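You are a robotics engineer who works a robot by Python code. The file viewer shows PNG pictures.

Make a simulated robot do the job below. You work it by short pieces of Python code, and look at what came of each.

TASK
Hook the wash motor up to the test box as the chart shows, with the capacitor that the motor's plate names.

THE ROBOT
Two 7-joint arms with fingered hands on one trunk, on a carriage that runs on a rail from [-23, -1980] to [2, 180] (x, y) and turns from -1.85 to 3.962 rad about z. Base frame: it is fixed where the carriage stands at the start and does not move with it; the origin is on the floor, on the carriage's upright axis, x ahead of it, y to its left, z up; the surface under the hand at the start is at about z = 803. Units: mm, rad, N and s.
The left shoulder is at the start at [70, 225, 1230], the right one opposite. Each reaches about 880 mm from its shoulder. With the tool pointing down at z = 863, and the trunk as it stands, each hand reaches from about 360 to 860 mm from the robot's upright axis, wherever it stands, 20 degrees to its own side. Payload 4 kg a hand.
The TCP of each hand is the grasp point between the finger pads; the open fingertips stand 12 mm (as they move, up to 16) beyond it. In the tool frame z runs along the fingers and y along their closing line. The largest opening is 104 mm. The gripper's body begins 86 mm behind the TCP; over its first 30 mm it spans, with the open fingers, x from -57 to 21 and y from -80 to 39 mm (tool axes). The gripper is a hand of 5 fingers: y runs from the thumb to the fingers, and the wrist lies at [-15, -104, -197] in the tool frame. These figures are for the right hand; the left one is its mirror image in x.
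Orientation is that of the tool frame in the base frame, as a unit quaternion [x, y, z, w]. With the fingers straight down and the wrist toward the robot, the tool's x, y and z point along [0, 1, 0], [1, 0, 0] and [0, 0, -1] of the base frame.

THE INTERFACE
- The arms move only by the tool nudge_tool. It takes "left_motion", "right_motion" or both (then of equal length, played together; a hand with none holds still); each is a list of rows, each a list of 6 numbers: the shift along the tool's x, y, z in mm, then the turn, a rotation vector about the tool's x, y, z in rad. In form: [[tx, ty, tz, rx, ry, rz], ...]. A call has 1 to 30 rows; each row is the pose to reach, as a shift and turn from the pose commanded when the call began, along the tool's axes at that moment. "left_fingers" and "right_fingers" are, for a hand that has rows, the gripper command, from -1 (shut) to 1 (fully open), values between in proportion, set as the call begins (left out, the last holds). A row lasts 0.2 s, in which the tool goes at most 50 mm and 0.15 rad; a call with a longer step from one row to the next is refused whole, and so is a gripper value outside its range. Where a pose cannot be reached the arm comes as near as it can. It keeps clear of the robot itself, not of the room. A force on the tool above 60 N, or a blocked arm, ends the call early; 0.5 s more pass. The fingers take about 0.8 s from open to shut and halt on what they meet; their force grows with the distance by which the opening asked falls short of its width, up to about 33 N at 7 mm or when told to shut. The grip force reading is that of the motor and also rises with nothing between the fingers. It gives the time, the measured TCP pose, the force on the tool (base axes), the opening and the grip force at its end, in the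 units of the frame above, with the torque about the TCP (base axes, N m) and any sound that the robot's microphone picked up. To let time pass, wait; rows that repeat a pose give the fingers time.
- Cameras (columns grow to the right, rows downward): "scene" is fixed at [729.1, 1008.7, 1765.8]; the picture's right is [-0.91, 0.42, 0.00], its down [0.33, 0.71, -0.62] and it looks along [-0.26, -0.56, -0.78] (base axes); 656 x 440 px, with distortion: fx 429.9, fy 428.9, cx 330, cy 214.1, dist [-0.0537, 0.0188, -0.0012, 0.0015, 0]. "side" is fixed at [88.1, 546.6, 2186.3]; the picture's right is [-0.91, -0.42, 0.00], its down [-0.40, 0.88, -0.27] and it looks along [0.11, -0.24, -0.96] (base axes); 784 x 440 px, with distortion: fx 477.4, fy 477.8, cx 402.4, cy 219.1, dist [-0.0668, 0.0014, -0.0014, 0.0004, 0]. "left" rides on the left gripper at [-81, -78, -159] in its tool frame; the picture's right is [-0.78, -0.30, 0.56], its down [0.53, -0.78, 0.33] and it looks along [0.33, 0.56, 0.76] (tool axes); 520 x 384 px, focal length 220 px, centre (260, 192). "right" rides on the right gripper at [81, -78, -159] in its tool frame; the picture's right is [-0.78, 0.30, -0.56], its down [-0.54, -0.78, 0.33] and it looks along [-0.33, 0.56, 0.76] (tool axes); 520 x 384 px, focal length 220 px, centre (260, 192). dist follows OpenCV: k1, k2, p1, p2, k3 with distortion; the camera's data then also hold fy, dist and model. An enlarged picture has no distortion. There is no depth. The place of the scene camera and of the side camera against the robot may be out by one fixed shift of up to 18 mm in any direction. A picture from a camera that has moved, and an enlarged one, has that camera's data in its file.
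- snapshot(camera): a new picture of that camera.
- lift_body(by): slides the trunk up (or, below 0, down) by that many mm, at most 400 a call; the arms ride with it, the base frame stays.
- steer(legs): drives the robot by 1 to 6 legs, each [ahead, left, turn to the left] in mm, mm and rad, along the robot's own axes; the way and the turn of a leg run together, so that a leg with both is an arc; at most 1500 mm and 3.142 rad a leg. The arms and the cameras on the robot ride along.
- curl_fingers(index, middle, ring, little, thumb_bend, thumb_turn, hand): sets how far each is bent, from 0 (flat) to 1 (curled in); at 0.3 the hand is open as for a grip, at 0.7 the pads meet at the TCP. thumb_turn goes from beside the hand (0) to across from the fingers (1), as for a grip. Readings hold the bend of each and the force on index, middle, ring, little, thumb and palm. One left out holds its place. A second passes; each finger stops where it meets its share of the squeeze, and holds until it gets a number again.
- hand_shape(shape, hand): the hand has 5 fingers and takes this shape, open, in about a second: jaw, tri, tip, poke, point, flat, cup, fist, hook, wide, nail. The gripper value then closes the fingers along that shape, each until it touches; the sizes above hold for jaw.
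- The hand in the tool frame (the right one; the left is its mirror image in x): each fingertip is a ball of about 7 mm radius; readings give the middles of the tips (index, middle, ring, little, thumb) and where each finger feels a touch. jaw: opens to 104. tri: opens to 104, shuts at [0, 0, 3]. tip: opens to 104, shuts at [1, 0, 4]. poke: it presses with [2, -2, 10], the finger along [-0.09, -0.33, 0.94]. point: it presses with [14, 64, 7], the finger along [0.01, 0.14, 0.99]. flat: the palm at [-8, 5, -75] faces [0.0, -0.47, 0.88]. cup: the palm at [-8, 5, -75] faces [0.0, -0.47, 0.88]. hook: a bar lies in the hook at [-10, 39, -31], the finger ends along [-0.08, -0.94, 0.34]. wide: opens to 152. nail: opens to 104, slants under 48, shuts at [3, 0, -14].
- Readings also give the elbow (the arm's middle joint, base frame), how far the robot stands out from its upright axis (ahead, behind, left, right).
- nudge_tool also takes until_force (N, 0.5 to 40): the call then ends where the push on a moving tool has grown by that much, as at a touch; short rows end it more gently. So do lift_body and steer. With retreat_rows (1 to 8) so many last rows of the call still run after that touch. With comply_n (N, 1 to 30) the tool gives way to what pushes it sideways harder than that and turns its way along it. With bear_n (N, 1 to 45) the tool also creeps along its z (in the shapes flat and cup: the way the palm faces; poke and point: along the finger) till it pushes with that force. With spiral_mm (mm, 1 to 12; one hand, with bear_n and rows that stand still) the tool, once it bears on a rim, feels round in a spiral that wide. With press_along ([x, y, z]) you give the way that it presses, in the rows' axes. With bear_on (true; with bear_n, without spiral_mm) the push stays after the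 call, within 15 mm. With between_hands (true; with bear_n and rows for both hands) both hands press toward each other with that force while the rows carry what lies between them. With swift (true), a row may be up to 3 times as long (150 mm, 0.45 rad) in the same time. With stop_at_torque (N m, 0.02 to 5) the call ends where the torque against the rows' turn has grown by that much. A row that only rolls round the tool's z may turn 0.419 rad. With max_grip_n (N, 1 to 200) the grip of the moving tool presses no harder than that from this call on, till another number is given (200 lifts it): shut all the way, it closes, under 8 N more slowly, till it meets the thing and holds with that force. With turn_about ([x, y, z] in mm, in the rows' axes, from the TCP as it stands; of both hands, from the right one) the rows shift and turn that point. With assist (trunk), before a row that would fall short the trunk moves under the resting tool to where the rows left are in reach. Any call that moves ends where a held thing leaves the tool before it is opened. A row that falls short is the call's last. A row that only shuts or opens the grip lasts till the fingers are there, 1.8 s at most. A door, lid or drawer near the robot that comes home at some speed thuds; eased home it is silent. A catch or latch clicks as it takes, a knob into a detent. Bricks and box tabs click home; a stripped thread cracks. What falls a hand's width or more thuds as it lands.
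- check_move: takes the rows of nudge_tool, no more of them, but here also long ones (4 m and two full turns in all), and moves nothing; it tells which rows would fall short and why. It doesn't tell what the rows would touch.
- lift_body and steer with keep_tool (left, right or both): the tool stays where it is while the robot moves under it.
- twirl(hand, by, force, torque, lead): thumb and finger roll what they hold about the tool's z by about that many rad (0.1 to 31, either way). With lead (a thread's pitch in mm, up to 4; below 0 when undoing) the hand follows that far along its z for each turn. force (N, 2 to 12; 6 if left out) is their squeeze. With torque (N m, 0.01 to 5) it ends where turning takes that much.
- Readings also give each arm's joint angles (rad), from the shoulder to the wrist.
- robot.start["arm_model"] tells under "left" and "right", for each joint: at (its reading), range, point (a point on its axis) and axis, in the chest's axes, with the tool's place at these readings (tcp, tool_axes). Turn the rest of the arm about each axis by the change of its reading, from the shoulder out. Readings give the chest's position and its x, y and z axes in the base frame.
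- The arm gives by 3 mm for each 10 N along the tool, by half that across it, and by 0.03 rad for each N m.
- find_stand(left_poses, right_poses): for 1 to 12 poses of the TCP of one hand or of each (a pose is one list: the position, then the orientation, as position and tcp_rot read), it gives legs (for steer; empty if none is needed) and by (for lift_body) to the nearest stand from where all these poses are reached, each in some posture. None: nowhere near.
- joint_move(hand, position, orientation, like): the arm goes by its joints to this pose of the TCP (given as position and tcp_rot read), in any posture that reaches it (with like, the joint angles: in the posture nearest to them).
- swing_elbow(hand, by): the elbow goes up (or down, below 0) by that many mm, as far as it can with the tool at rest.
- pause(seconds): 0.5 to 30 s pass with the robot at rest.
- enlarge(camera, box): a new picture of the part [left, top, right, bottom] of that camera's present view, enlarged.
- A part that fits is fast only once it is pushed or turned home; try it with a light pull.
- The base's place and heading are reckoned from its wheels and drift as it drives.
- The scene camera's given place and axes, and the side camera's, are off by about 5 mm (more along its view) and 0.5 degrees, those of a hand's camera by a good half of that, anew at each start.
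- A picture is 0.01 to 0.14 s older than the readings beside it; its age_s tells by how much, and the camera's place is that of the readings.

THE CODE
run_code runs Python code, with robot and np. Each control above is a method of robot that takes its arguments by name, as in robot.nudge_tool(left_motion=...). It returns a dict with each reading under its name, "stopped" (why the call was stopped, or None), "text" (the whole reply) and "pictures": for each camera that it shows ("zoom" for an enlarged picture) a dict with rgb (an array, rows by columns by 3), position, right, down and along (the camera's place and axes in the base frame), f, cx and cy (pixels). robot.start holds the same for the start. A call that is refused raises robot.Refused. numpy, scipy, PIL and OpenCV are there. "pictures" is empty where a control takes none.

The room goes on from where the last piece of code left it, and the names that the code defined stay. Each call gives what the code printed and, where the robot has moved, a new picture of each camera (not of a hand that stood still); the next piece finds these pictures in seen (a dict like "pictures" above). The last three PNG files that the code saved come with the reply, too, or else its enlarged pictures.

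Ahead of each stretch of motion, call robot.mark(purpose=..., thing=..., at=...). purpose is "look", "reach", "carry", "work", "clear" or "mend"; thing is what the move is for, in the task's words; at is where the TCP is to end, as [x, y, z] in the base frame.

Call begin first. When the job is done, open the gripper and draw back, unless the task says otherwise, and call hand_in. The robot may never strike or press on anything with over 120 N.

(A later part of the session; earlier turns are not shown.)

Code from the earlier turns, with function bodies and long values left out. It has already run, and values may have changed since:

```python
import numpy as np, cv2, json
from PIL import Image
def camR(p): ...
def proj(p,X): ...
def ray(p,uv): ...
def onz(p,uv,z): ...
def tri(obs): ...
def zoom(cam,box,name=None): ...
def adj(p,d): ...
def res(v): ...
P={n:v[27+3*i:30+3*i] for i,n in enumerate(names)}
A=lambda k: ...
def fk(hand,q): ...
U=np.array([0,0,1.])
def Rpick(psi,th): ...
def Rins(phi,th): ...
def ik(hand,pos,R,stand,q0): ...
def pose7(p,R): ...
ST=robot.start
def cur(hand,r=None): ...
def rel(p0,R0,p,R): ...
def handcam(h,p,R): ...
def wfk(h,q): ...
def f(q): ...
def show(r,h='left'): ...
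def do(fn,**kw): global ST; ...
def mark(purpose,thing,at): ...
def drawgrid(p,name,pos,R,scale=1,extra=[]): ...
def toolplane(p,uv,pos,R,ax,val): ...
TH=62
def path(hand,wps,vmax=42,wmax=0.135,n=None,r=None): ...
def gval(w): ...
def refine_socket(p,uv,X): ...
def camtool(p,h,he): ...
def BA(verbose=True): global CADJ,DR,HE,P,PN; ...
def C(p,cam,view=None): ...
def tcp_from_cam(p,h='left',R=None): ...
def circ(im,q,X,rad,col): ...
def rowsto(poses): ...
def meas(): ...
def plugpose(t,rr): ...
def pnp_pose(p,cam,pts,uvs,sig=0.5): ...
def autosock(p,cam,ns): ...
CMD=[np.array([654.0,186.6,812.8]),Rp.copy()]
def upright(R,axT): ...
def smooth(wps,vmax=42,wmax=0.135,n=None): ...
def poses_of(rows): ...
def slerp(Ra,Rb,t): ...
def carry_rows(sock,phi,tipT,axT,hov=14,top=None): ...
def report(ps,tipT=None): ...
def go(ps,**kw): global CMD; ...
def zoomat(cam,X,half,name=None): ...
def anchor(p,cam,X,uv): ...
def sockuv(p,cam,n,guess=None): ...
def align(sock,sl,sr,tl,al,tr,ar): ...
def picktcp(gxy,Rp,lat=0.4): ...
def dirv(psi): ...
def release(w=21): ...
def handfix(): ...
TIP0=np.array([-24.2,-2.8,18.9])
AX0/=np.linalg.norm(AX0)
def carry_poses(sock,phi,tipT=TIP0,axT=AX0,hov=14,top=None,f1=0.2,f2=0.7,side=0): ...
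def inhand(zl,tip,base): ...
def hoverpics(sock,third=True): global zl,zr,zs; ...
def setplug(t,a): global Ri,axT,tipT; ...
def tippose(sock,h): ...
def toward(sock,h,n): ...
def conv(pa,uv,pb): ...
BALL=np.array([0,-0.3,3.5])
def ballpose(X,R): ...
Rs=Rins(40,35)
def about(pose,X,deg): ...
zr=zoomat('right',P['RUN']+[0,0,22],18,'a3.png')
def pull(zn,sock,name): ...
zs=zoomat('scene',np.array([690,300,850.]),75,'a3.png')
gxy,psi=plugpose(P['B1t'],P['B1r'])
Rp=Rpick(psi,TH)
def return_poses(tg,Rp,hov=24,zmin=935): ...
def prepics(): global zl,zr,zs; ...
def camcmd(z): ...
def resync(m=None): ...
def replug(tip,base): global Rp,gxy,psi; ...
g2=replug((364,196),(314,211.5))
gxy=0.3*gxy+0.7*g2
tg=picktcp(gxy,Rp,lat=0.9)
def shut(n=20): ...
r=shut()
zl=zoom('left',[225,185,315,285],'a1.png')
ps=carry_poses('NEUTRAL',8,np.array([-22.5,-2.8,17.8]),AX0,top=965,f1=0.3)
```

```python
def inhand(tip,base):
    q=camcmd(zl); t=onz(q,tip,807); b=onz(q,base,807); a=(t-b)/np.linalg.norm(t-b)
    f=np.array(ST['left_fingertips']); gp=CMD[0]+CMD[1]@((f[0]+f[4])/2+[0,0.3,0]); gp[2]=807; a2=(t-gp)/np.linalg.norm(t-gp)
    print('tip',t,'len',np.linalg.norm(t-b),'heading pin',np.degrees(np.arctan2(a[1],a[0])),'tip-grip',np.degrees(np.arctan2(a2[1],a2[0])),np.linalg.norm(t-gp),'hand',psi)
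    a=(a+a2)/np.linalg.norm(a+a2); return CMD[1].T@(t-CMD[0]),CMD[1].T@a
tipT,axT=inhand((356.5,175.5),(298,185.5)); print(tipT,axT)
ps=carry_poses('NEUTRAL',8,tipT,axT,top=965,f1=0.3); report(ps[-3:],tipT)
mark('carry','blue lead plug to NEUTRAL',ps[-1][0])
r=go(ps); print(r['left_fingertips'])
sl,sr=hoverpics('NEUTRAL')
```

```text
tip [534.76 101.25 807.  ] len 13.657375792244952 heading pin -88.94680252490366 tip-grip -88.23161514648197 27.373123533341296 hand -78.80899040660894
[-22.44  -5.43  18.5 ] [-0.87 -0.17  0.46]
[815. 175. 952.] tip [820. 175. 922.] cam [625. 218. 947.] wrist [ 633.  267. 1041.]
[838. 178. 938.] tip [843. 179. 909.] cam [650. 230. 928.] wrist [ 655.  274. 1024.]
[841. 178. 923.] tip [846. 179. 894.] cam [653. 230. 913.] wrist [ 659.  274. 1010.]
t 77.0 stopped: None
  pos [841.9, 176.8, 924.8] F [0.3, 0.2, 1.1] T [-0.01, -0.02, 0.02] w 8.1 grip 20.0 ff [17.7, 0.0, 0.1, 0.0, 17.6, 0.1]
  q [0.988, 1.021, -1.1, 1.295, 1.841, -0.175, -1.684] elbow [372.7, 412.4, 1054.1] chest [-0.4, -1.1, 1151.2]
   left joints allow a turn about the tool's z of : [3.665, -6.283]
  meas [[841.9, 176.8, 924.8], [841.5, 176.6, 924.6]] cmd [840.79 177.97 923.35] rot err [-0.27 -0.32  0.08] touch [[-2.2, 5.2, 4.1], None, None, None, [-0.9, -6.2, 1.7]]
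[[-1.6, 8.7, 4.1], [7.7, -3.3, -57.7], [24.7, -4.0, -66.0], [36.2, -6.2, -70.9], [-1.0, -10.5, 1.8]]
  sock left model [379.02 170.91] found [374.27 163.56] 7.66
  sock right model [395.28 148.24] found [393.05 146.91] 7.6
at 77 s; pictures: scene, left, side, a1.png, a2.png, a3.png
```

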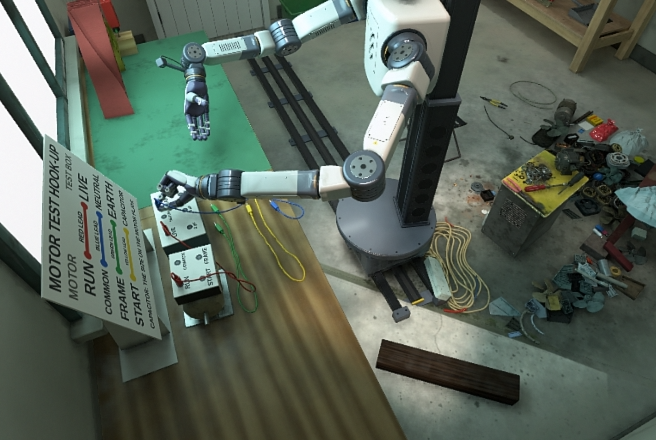

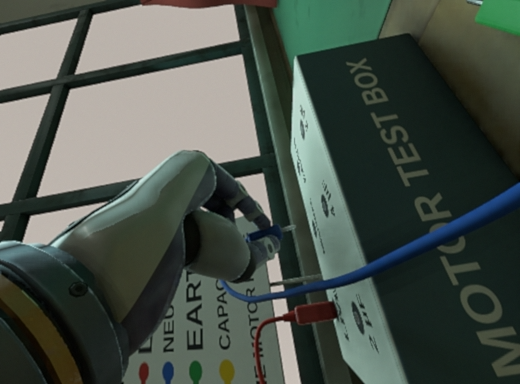

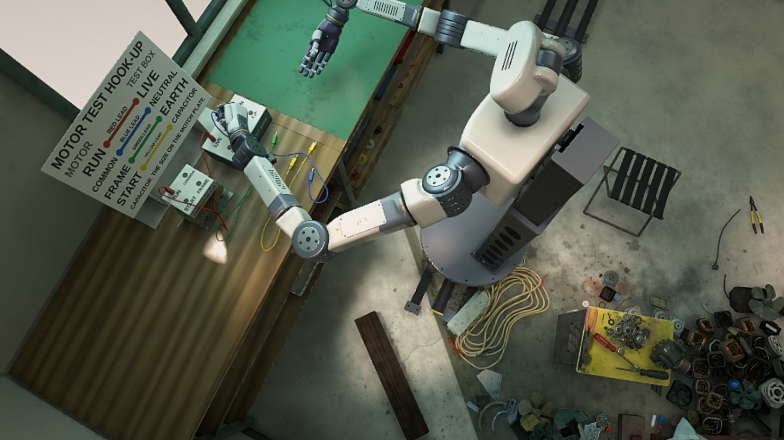

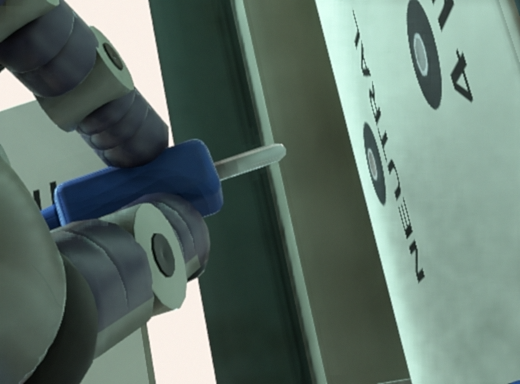

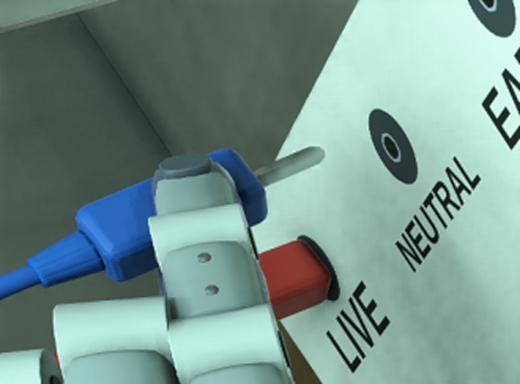

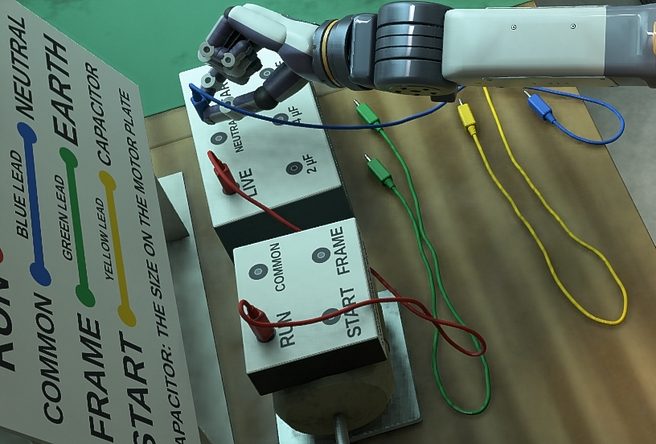

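```python
t,a=align('NEUTRAL',(374.3,163.5),(393,147),(286,149.5),(45,219),(325,151.5),(35,271))
```

```text
tip - socket [ 1.58 -5.87 14.97] miss [0.09 0.09] axis [ 0.02 -0.12 -0.99] lean deg 6.826760855141626
tip in tool [-22.15   0.67  19.2 ] axis in tool [-0.88 -0.05  0.47]
at 77 s; pictures: none, as the robot has not moved
```

```python
setplug(t,a); ps=toward('NEUTRAL',5,3)
mark('carry','blue lead plug to NEUTRAL',ps[-1][0])
r=go(ps)
def closepics(sock):
    global zl,zr
    zl=zoomat('left',P[sock]+[0,0,8],20,'a1.png'); zr=zoomat('right',P[sock]+[0,0,8],11,'a2.png')
    return sockuv(zl,'left',sock),sockuv(zr,'right',sock)
def tiponly(sock,sl,sr,tl,tr):
    global tipT
    ql=anchor(zl,'left',P[sock],sl); qr=anchor(zr,'right',P[sock],sr); t,e=tri([(ql,tl),(qr,tr)]); print('tip - socket',t-P[sock],np.round(e,2))
    tipT=CMD[1].T@(t-CMD[0]); return t
sl,sr=closepics('NEUTRAL')
```

```text
t 78.2 stopped: None
  pos [840.1, 179.3, 914.8] F [0.9, 0.3, -0.6] T [-0.01, -0.03, -0.01] w 8.1 grip 20.1 ff [17.6, 0.1, 0.1, 0.0, 17.5, 0.1]
  q [1.171, 1.042, -1.368, 1.306, 1.574, -0.157, -1.381] elbow [382.8, 414.4, 1079.4] chest [0.3, 0.6, 1148.9]
   left joints allow a turn about the tool's z of : [3.665, 0.0]
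  meas [[840.1, 179.3, 914.8], [841.5, 180.6, 915.7]] cmd [839.74 180.5  913.85] rot err [-0.34 -0.17  0.18] touch [[-1.7, 5.2, 2.3], None, None, None, [-1.0, -5.8, 2.0]]
  sock left model [344.16 173.06] found [346.76 173.7 ] 7.59
  sock right model [319.31 165.64] found [315.47 165.91] 7.63
at 78 s; pictures: scene, left, side, a1.png, a2.png
```

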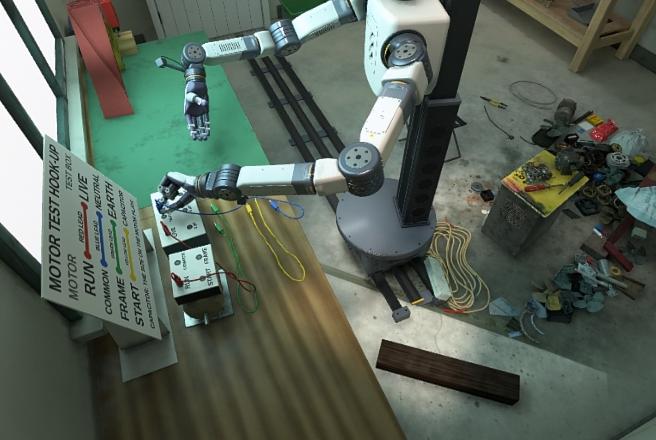

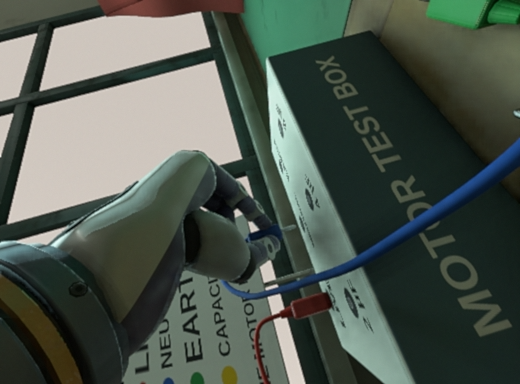

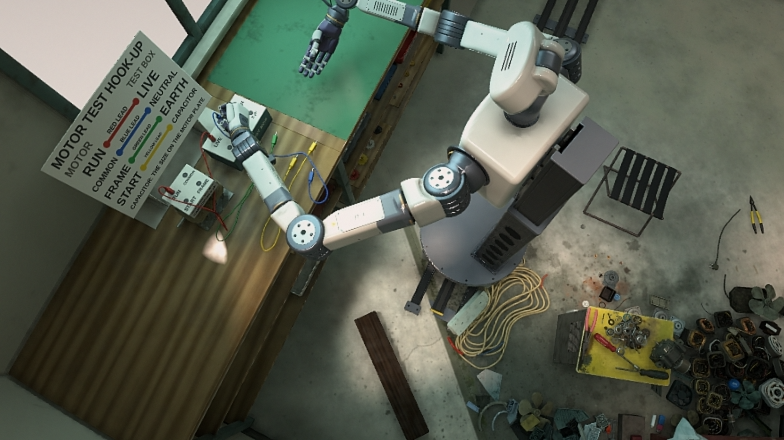

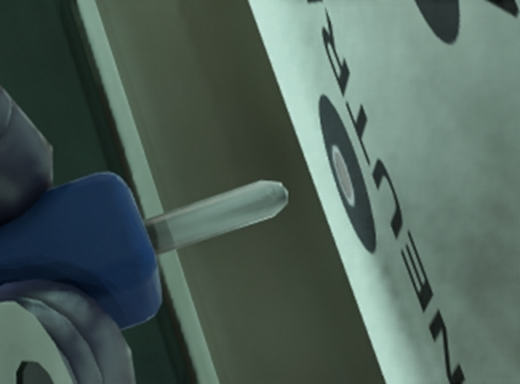

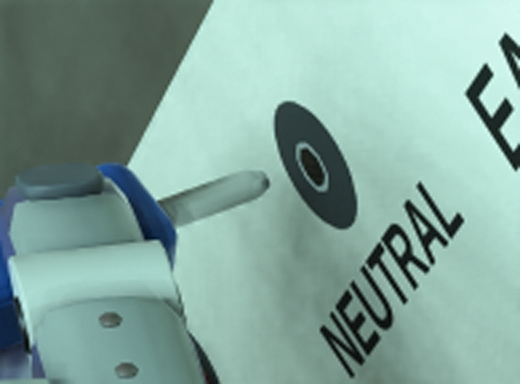

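```python
tiponly('NEUTRAL',sl,sr,(288,193),(268.5,180))
mark('work','blue lead plug into NEUTRAL',tippose('NEUTRAL',-10)[0])
r=go([tippose('NEUTRAL',h) for h in [3,1,-1.5,-4.5,-7.5,-10.5,-13]],until_force=8); print(r['left_fingertips'])
zl=zoomat('left',P['NEUTRAL']+[0,0,14],40,'a1.png'); zr=zoomat('right',P['NEUTRAL']+[0,0,18],22,'a2.png')
```

```text
tip - socket [0.31 0.12 5.75] [0.01 0.01]
t 79.9 stopped: None
  pos [840.2, 179.4, 900.5] F [-0.6, -0.4, 5.9] T [-0.04, -0.04, 0.02] w 8.1 grip 19.8 ff [18.4, 0.1, 0.0, 0.0, 18.0, 0.1]
  q [1.119, 1.026, -1.337, 1.286, 1.639, -0.133, -1.47] elbow [380.4, 411.0, 1069.0] chest [-1.3, 0.0, 1148.9]
   left joints allow a turn about the tool's z of : [3.665, -6.283]
  meas [[840.2, 179.4, 900.5], [839.4, 179.1, 899.5]] cmd [839.42 180.38 895.1 ] rot err [-0.41 -0.53  0.13] touch [[-0.5, 6.1, 4.1], None, None, None, [-0.3, -5.7, 2.0]]
[[-1.6, 8.7, 4.1], [7.7, -3.3, -57.7], [24.7, -4.0, -66.0], [36.2, -6.2, -70.9], [0.5, -10.7, 2.4]]
at 80 s; pictures: scene, left, side, a1.png, a2.png
```

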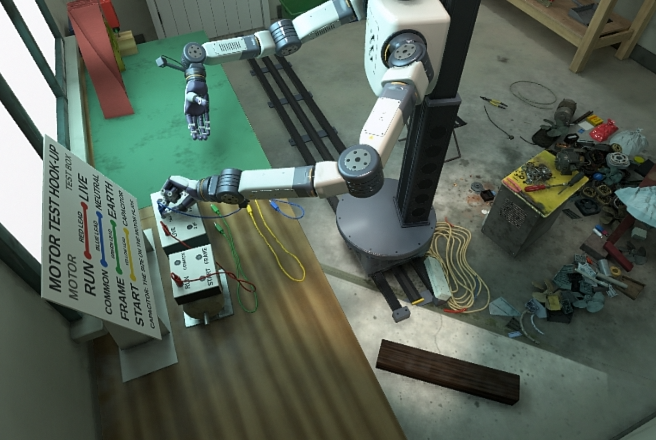

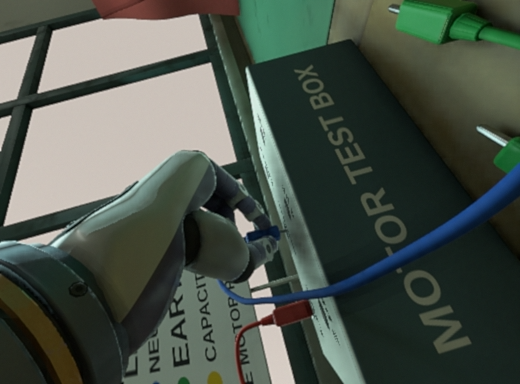

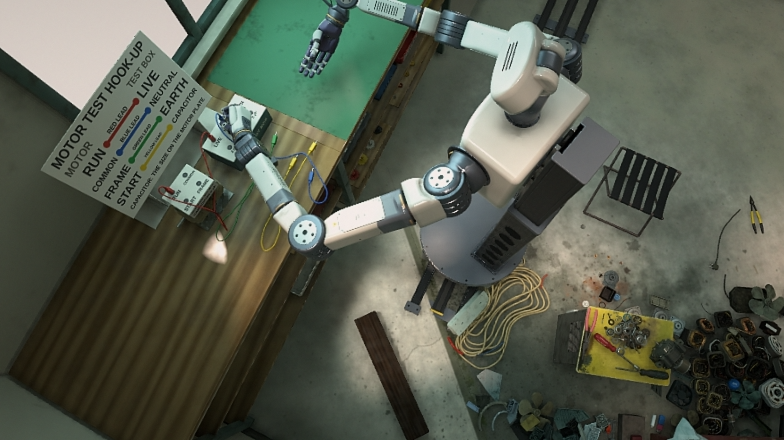

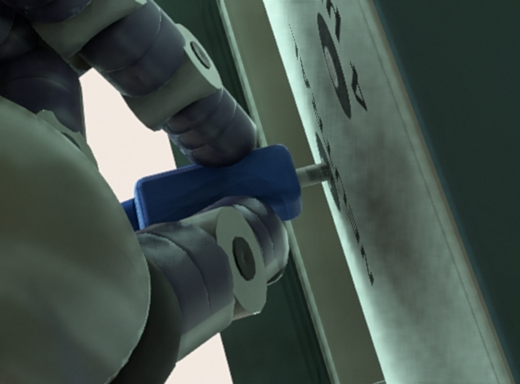

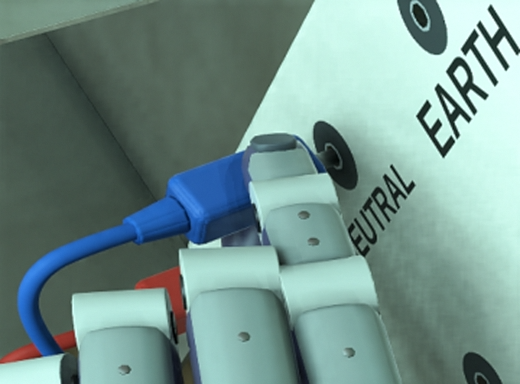

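```python
def steepen(sock,phi,th=35,dx=1.3,hz=26,w=20):
    global Rs
    R0=CMD[1]; Rs=Rins(phi,th); hh=dirv(phi)
    zn=meas()[:,2].mean()
    X0=np.r_[CMD[0][:2],zn]+R0@BALL
    yv=Rs[:,1]; S_=P[sock]; lat=((CMD[0]+R0@np.array([-0.5,-0.1,3.2]))-S_)@yv
    Xs=S_+hh*dx+yv*np.clip(lat,-1.5,1.5)+[0,0,hz]; print('from',X0,'to',Xs,'lat',lat)
    piv=[ballpose(X0,R0),ballpose(X0,R0)]+[ballpose(X0+(Xs-X0)*min(1,s_*1.5),slerp(R0,Rs,s_)) for s_ in [0.13,0.37,0.62,0.85,1.0]]
    r=go(piv,left_fingers=gval(w)); print(r['left_fingertips']); return r
def steeppics(sock):
    global zl,zr
    zl=zoomat('left',P[sock]+[0,0,18],40,'a1.png'); zr=zoomat('right',P[sock]+[0,0,22],22,'a2.png')
    print('socket model',proj(C(zl,'left'),P[sock]),proj(C(zr,'right'),P[sock]))
mark('reach','blue lead plug in NEUTRAL, steep hold',P['NEUTRAL']+[0,0,29])
r=steepen('NEUTRAL',8); steeppics('NEUTRAL')
```

```text
from [842.45 181.02 898.33] to [847.55 180.95 906.34] lat -2.0685025320186567
t 81.8 stopped: None
  pos [844.6, 180.1, 910.0] F [-0.3, 0.1, 0.5] T [-0.01, -0.01, -0.01] w 19.7 grip 0.1 ff [0.1, 0.0, 0.0, 0.0, 0.0, 0.0]
  q [1.309, 0.86, -1.281, 0.937, 1.841, -0.785, -1.487] elbow [424.0, 359.6, 1092.4] chest [-0.7, 1.0, 1149.0]
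   left joints allow a turn about the tool's z of : [0.698, -0.349]
  meas [[844.6, 180.1, 910.0], [845.1, 181.3, 910.1]] cmd [845.6  180.37 909.21] rot err [-0.12 -0.03  0.02] touch None
[[-0.3, 17.2, 3.9], [9.1, -3.5, -47.4], [24.8, -7.0, -56.2], [36.6, -8.0, -61.9], [1.6, -18.1, 2.9]]
socket model [[339.51 179.57]] [[353.71 161.  ]]
at 82 s; pictures: scene, left, side, a1.png, a2.png
```

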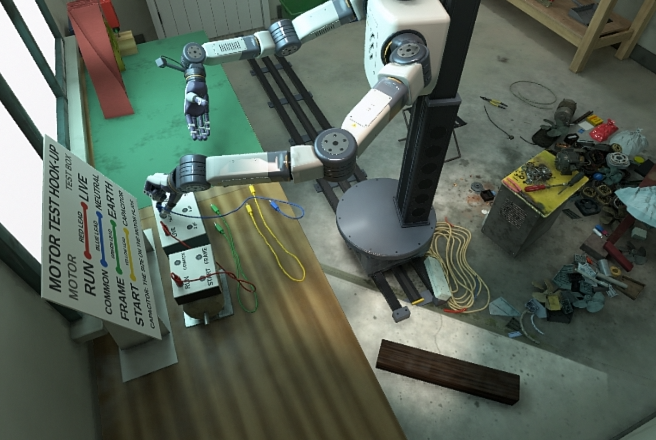

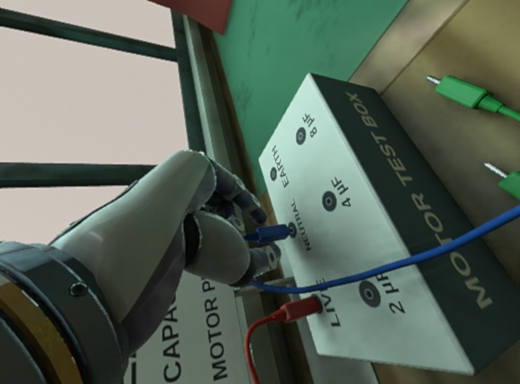

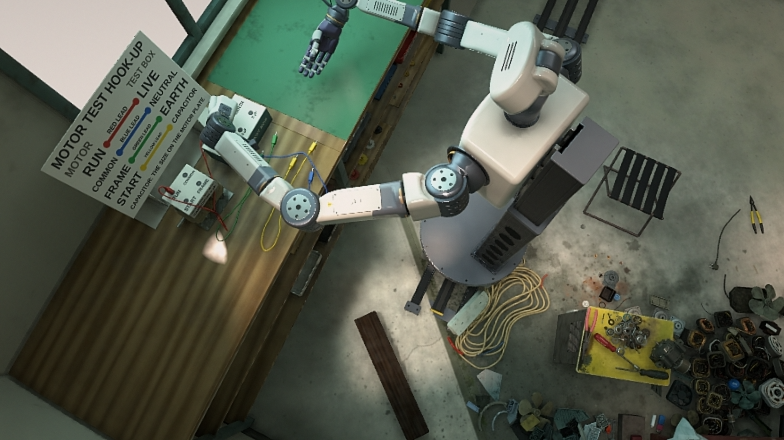

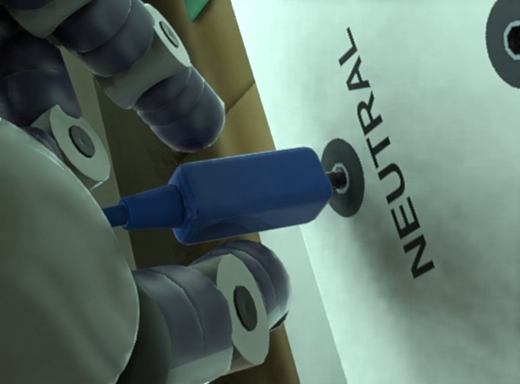

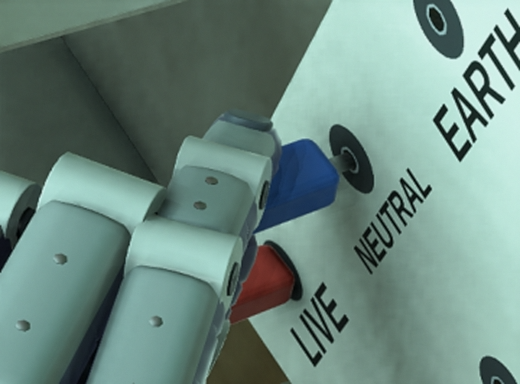

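```python
def axischeck(sock,sl,sr,al,ar,bi_l=None):
    ql=anchor(zl,'left',P[sock],sl); qr=anchor(zr,'right',P[sock],sr)
    nl=np.cross(ray(ql,sl)[1],ray(ql,al)[1]); nr=np.cross(ray(qr,sr)[1],ray(qr,ar)[1]); a=np.cross(nl,nr); a/=np.linalg.norm(a); a*=np.sign(a[2])
    f=np.array(ST['left_fingertips']); tc=tcp_from_cam(zl)+ql['position']-C(zl,'left')['position']+np.array([0.3,0,-0.8])
    im=np.ascontiguousarray(zr['rgb']).copy()
    for i in(0,4): circ(im,qr,tc+CMD[1]@f[i],7.5,(255,255,0))
    u=proj(qr,[P[sock],P[sock]+a*45])-0.5; cv2.line(im,tuple(u[0].astype(int)),tuple(u[1].astype(int)),(0,255,255),1,cv2.LINE_AA)
    Image.fromarray(im).save('a1.png')
    mid=tc+CMD[1]@((f[0]+f[4])/2); A_=P[sock]+a*(mid[2]-P[sock][2]); d=A_-mid
    print('up axis',a,'height',mid[2]-P[sock][2],'axis minus pinch',d,'along h',d@np.cross(U,CMD[1][:,1]),'along y',d@CMD[1][:,1]); return d
d=axischeck('NEUTRAL',(342,177.5),(351,159),(123,213),(262,193))
```

```text
up axis [-0.01  0.03  1.  ] height 28.40131438888818 axis minus pinch [-0.55 -0.24 -0.02] along h -0.5738732457710913 along y 0.1651858820074008
at 82 s; pictures: a1.png
```

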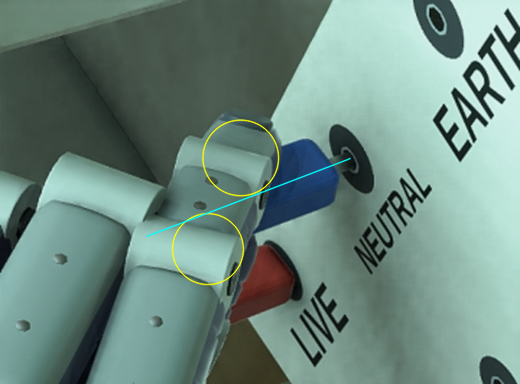

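```python
def press(sock,name,depth=23):
    r=shut(24); b=CMD[0].copy(); R=CMD[1].copy()
    if abs(r['left_fingertips'][4][0])>4: print('thumb off line'); return r
    mark('work',name,b-[0,0,6])
    r=go([(b-[0,0,h],R) for h in np.interp(np.arange(1,11),[0,4,10],[0,11,depth])],until_force=21); print(r['left_fingertips'])
    return r
def lightpull(sock,name,F=3.5):
    zact=meas()[:,2].mean(); Fz=ST['left_ft_force'][2]; zt=zact+0.23*Fz+F*1.05
    b=CMD[0].copy(); R=CMD[1].copy(); mark('work',name+', light pull',np.r_[b[:2],zt])
    return go([(np.r_[b[:2],z],R) for z in [b[2]+9,zt-5,zt-1.5,zt,zt]])
r=press('NEUTRAL','blue lead plug into NEUTRAL')
if r.get('heard') and 'snap' in str(r['heard']) and r['stopped'] is None: r=lightpull('NEUTRAL','blue lead plug in NEUTRAL')
steeppics('NEUTRAL'); zd=zoomat('side',np.array([600,190,807.]),45,'a3.png')
```

```text
t 83.3 stopped: None
  pos [844.9, 180.4, 910.2] F [-0.3, -0.3, 0.1] T [0.0, 0.01, -0.02] w 4.5 grip 23.6 ff [24.3, 0.0, 0.1, 0.0, 24.2, 0.0]
  q [1.309, 0.86, -1.281, 0.939, 1.841, -0.782, -1.485] elbow [424.4, 360.0, 1092.9] chest [-0.7, 0.9, 1149.0]
   left joints allow a turn about the tool's z of : [0.698, -0.349]
  meas [[844.9, 180.4, 910.2], [845.3, 180.4, 910.7]] cmd [845.6  180.37 909.21] rot err [-0.15 -0.14  0.13] touch [[-0.6, 5.6, 4.0], None, None, None, [-0.2, -6.7, 2.9]]
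[[-0.8, 10.4, 5.1], [8.5, -2.7, -52.1], [25.1, -7.1, -60.8], [36.3, -7.0, -65.6], [0.1, -10.2, 2.4]] [0.67, 0.96, 0.99, 0.99, 0.68, 1.0]
t 85.6 stopped: None
  pos [845.4, 176.4, 904.9] F [-2.5, -1.4, 20.6] T [-0.12, -0.04, 0.03] w 4.8 grip 24.3 ff [26.2, 0.0, 0.1, 0.0, 26.8, 0.0]
  q [1.304, 0.86, -1.312, 0.935, 1.887, -0.738, -1.515] elbow [425.1, 362.6, 1091.8] chest [-3.3, -0.9, 1147.9]
   left joints allow a turn about the tool's z of : [0.698, -0.349]
  meas [[845.4, 176.4, 904.9], [845.4, 176.9, 904.7]] cmd [845.6  180.37 886.21] rot err [-0.8  -1.13  0.14] touch [[-0.1, 5.7, 4.2], None, None, None, [4.9, -5.6, 2.3]]
[[-1.3, 8.8, 3.9], [8.3, -2.9, -58.7], [24.6, -6.1, -64.4], [36.3, -5.0, -70.1], [7.2, -9.9, 1.4]]
socket model [[344.92 179.22]] [[353.53 156.65]]
at 86 s; pictures: scene, right, left, side, a1.png, a2.png, a3.png
```

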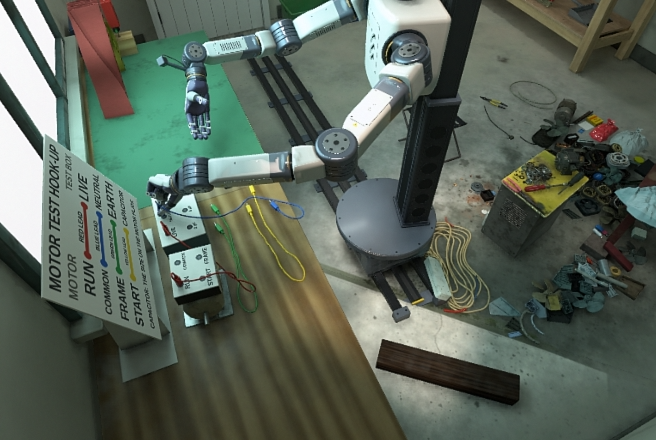

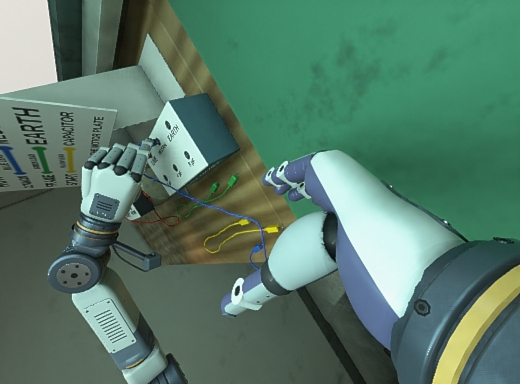

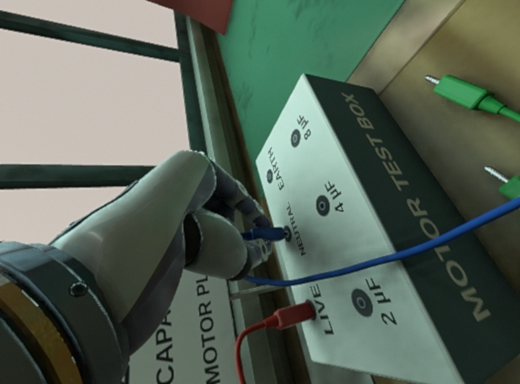

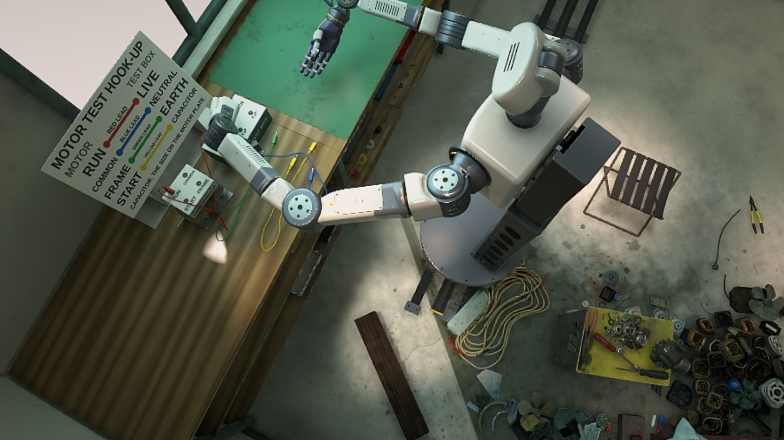

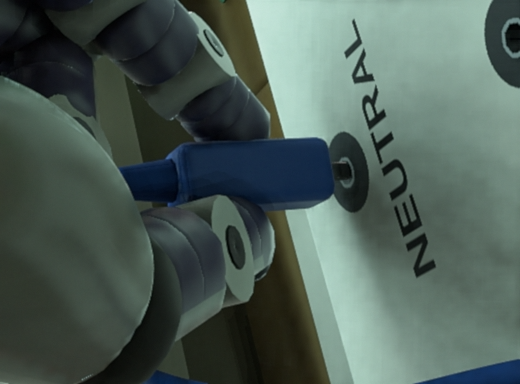

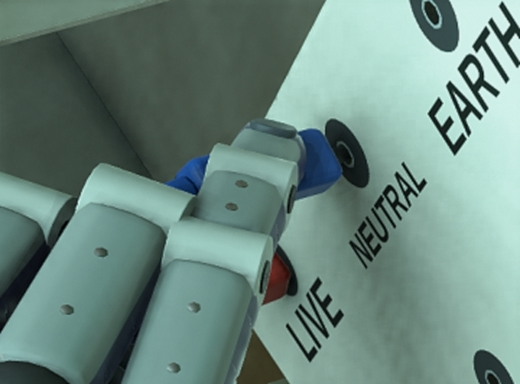

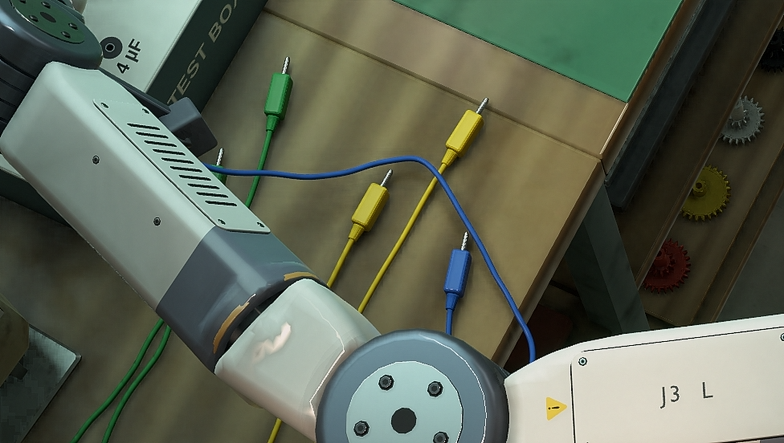

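```python
b=CMD[0].copy()
r=go([(b+np.array(v),CMD[1]) for v in [(-0.5,1.5,0),(-1,3,0),(-1.3,4.5,0),(-1.5,5.5,0)]]); print(r['left_fingertips'])
steeppics('NEUTRAL')
```

```text
t 86.6 stopped: None
  pos [844.2, 179.5, 899.9] F [-1.5, -5.3, 15.1] T [-0.18, -0.08, -0.03] w 4.9 grip 23.8 ff [29.0, 0.0, 0.1, 0.0, 24.1, 0.0]
  q [1.295, 0.864, -1.307, 0.934, 1.895, -0.742, -1.527] elbow [422.6, 363.6, 1087.6] chest [-2.7, -1.8, 1148.0]
   left joints allow a turn about the tool's z of : [0.698, -0.349]
   heard : snap
  meas [[844.2, 179.5, 899.9], [843.9, 178.6, 899.8]] cmd [844.1  185.87 886.21] rot err [-0.9  -0.81 -0.  ] touch [[-0.1, 6.6, 4.3], None, None, None, [4.9, -6.3, 1.2]]
[[-1.3, 8.8, 3.9], [8.3, -2.9, -58.7], [24.6, -6.1, -64.4], [36.3, -5.0, -70.1], [6.2, -10.1, 2.0]]
socket model [[346.4  179.76]] [[354.92 154.68]]
at 87 s; pictures: scene, left, side, a1.png, a2.png
```

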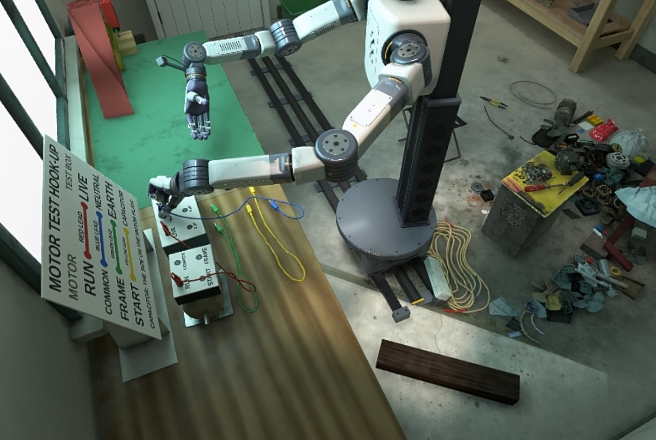

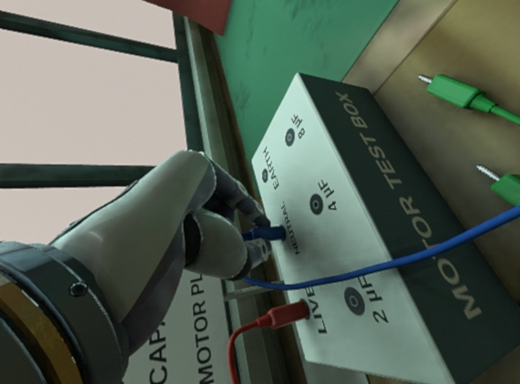

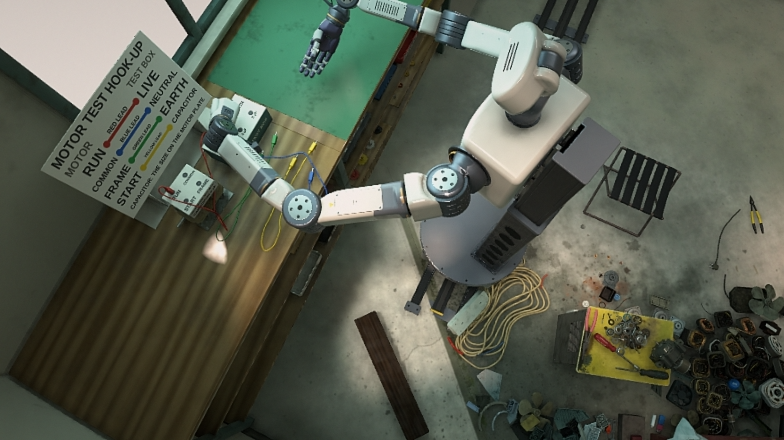

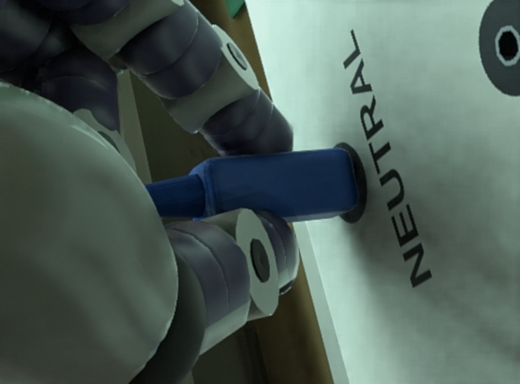

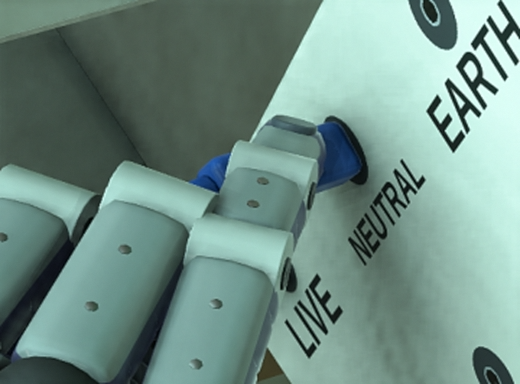

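```python
def lightpull(sock,name,xy,F=3.5):
    zact=meas()[:,2].mean(); Fz=ST['left_ft_force'][2]; zt=zact+0.23*Fz+F*1.05
    b=CMD[0].copy(); R=CMD[1].copy(); mark('work',name+', light pull',np.r_[xy,zt]); xy=np.array(xy,float)
    return go([(np.r_[(b[:2]+xy)/2,b[2]+9],R)]+[(np.r_[xy,z],R) for z in [zt-5,zt-1.5,zt,zt]])
r=lightpull('NEUTRAL','blue lead plug in NEUTRAL',[845.3,180.2])
zl=zoomat('left',P['NEUTRAL']+[0,0,18],40,'a1.png')
zd=zoomat('side',np.array([545,200,807.]),24,'a2.png'); zs=zoomat('scene',np.array([560,200,807.]),30,'a3.png')
print(proj(C(zd,'side'),[P[n] for n in ['B2t','B2r']]),proj(C(zs,'scene'),[P[n] for n in ['B2t','B2r']]))
```

```text
t 87.8 stopped: None
  pos [846.1, 179.0, 903.5] F [-1.3, -1.9, -3.4] T [-0.11, 0.03, -0.01] w 4.4 grip 24.6 ff [24.9, 0.0, 0.0, 0.0, 22.9, 0.0]
  q [1.318, 0.86, -1.312, 0.935, 1.866, -0.773, -1.492] elbow [426.1, 360.3, 1095.0] chest [0.5, 0.6, 1146.9]
   left joints allow a turn about the tool's z of : [0.698, -0.349]
  meas [[846.1, 179.0, 903.5], [845.2, 179.8, 903.3]] cmd [845.3  180.2  907.01] rot err [-0.04  0.34  0.05] touch [[-0.4, 4.3, 4.0], None, None, None, [2.6, -5.8, 2.7]]
[[409.59 152.21]
 [366.2  296.33]] [[325.12 173.24]
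 [392.74 253.61]]
at 88 s; pictures: scene, right, left, side, a1.png, a2.png, a3.png
```

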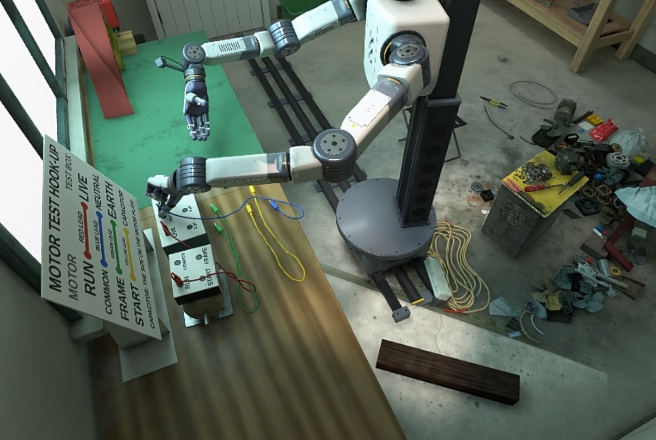

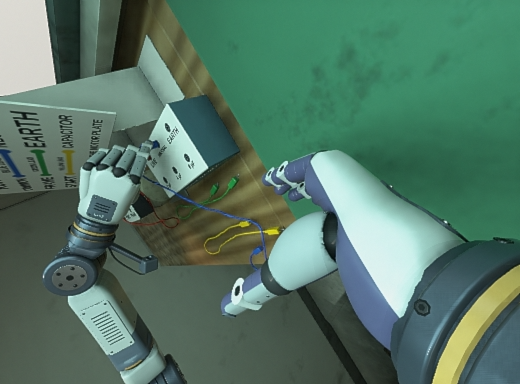

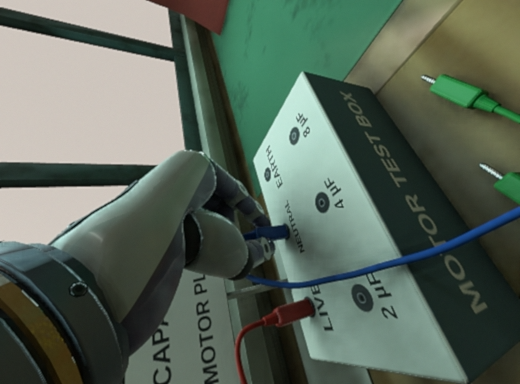

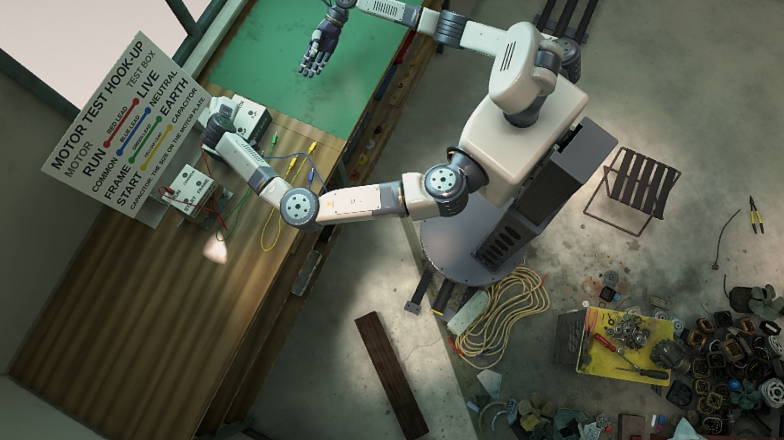

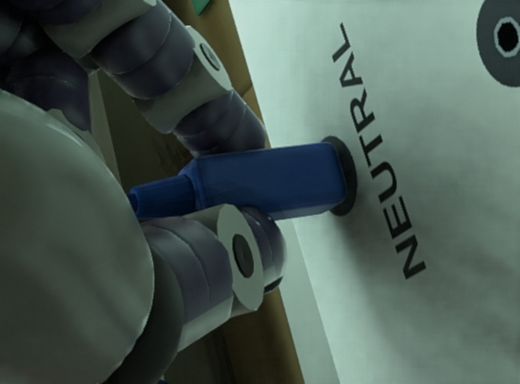

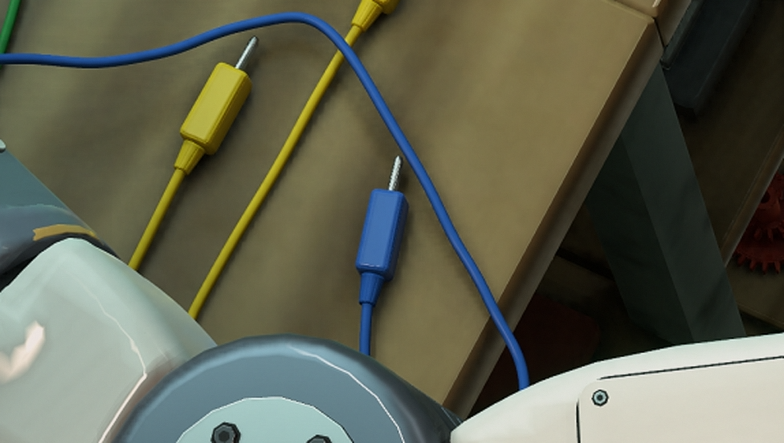

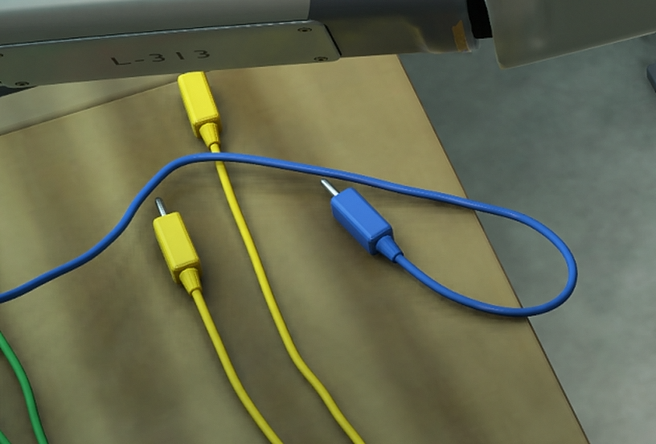

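```python
q=C(zd,'side'); qs=C(zs,'scene')
t,e=tri([(q,(399,157)),(qs,(322.5,180))]); rr_,e2=tri([(q,(367,303)),(qs,(398,259))]); print(t,e,rr_,e2)
gxy,psi=plugpose(t,rr_); Rp=Rpick(psi,TH); print(gxy,psi)
def trace(qa,pa,qb,pb):
    pb=np.array(pb,float); dense=np.vstack([np.linspace(pb[i],pb[i+1],30) for i in range(len(pb)-1)]); out=[]
    for uv in pa:
        best=min((tri([(qa,uv),(qb,w)]) for w in dense[::2]),key=lambda x:x[1][0]+0.02*abs(x[0][2]-810)); out.append(best[0])
        w=best[0]; print(w,'miss',round(best[1][0],1),'lat',round((w[:2]-gxy)@Rp[:2,1],1),'along',round((w[:2]-gxy)@dirv(psi)[:2],1))
trace(q,[(300,18),(345,48),(400,140),(430,192),(460,250),(490,305),(520,365)],qs,[(130,215),(160,175),(200,158),(260,161),(330,175),(400,189),(470,203),(520,216),(560,245),(572,280)])
```

```text
[555.26 177.26 806.78] [0.0988305920046563, 0.09883059200474151] [541.22 228.12 805.43] [0.34950354729074407, 0.3495035472907928]
[547.41 205.69] -74.56885466717664
[610.02 145.68 805.52] miss 0.1 lat 44.4 along 74.5
[589.93 149.87 807.63] miss 0.1 lat 26.1 along 65.1
[557.47 171.89 807.49] miss 0.2 lat 0.7 along 35.3
[540.08 184.02 805.73] miss 0.3 lat -12.8 along 18.9
[522.31 197.52 804.63] miss 0.5 lat -26.4 along 1.2
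[503.91 211.08 803.73] miss 0.2 lat -40.5 along -16.8
[486.23 224.93 800.41] miss 0.0 lat -53.9 along -34.8
at 88 s; pictures: none, as the robot has not moved
```

```python
def return_poses(tg,Rp,hov=24,zmin=950,up=1.0):
    p0,R0=CMD; back=-R0[:,2]; hh=np.r_[back[:2],0]/np.linalg.norm(back[:2]); end=tg+[0,0,hov]
    a=p0+back*16+hh*9; b=p0+back*55*up+hh*30
    w=[(a,R0),(b,slerp(R0,Rp,0.06)),(np.r_[b[:2]+(end-b)[:2]*0.6,max(b[2]-15,zmin)],slerp(R0,Rp,0.55)),(np.r_[end[:2],end[2]+45],slerp(R0,Rp,0.93)),(end,Rp)]
    return poses_of(smooth(w))
def letgo(name):
    mark('clear',name,CMD[0]-CMD[1][:,2]*40); return go([(CMD[0]+[0,0,-3],CMD[1])]*3,left_fingers=gval(19))
r=letgo('blue lead plug in NEUTRAL')
tg=picktcp(gxy,Rp,lat=0.9)-dirv(psi)*2.5
ps=return_poses(tg,Rp,up=1.2); report(ps); c=robot.check_move(left_motion=rowsto(ps)); print(c['text'][:100])
if 'every row is in reach' in c:
    mark('reach','second blue lead plug',ps[-1][0]); r=go(ps); print(r['left_fingertips']); prepics()
```

```text
t 88.8 stopped: None
  pos [846.2, 179.6, 905.0] F [0.5, -0.1, -0.1] T [0.03, 0.01, 0.03] w 18.7 grip 0.1 ff [0.0, 0.0, 0.0, 0.0, 0.1, 0.0]
  q [1.318, 0.86, -1.309, 0.935, 1.862, -0.768, -1.492] elbow [426.1, 360.3, 1095.0] chest [1.0, -0.5, 1147.0]
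   left joints allow a turn about the tool's z of : [0.698, -0.349]
  meas [[846.2, 179.6, 905.0], [847.6, 179.1, 906.0]] cmd [845.3  180.2  904.01] rot err [-0.   -0.13  0.05] touch None
[827. 178. 917.] tip  cam [ 660.  233. 1001.] wrist [ 713.  267. 1087.]
[793. 172. 950.] tip  cam [ 626.  221. 1036.] wrist [ 678.  261. 1119.]
[766. 171. 958.] tip  cam [ 598.  211. 1048.] wrist [ 650.  260. 1127.]
[743. 173. 958.] tip  cam [ 576.  202. 1053.] wrist [ 626.  261. 1126.]
[723. 176. 957.] tip  cam [ 557.  194. 1058.] wrist [ 604.  264. 1124.]
[704. 179. 956.] tip  cam [ 542.  189. 1064.] wrist [ 583.  267. 1122.]
[686. 184. 955.] tip  cam [ 528.  184. 1070.] wrist [ 564.  271. 1121.]
[668. 188. 953.] tip  cam [ 517.  181. 1076.] wrist [ 545.  274. 1119.]
[651. 192. 951.] tip  cam [ 507.  178. 1081.] wrist [ 527.  277. 1116.]
[633. 195. 949.] tip  cam [ 496.  177. 1087.] wrist [ 508.  279. 1114.]
[612. 199. 943.] tip  cam [ 484.  176. 1089.] wrist [ 485.  281. 1108.]
[589. 203. 934.] tip  cam [ 471.  178. 1087.] wrist [ 462.  283. 1099.]
[569. 206. 921.] tip  cam [ 461.  181. 1081.] wrist [ 442.  285. 1086.]
[555. 209. 904.] tip  cam [ 456.  184. 1071.] wrist [ 427.  286. 1070.]
[548. 210. 884.] tip  cam [ 460.  188. 1057.] wrist [ 420.  286. 1051.]
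[548. 210. 856.] tip  cam [ 468.  190. 1033.] wrist [ 419.  285. 1023.]
[548. 210. 837.] tip  cam [ 472.  192. 1015.] wrist [ 419.  284. 1004.]
every row is in reach
left fingertips at the last pose, as now bent (base frame): [[566.0, 211.0, 83
t 92.7 stopped: None
  pos [549.6, 209.5, 837.8] F [0.0, 1.2, 0.1] T [-0.05, 0.0, -0.01] w 18.7 grip 0.1 ff [0.1, 0.0, 0.0, 0.0, 0.0, 0.0]
  q [1.044, 1.583, -1.571, 2.208, 0.415, -0.674, 1.967] elbow [248.0, 517.5, 1140.7] chest [-0.0, 0.5, 1148.9]
   left joints allow a turn about the tool's z of : [6.283, -1.745]
  meas [[549.6, 209.5, 837.8], [548.6, 209.8, 837.3]] cmd [547.88 209.8  836.8 ] rot err [-0.07 -0.02 -0.02] touch None
[[-0.3, 16.9, 4.4], [8.1, -3.1, -46.6], [25.1, -7.5, -55.5], [36.3, -8.0, -62.3], [-0.1, -18.0, 3.2]]
expect tip [[369.25 195.87]] base [[318.05 213.93]]
at 93 s; pictures: scene, left, side, a1.png, a2.png, a3.png
```

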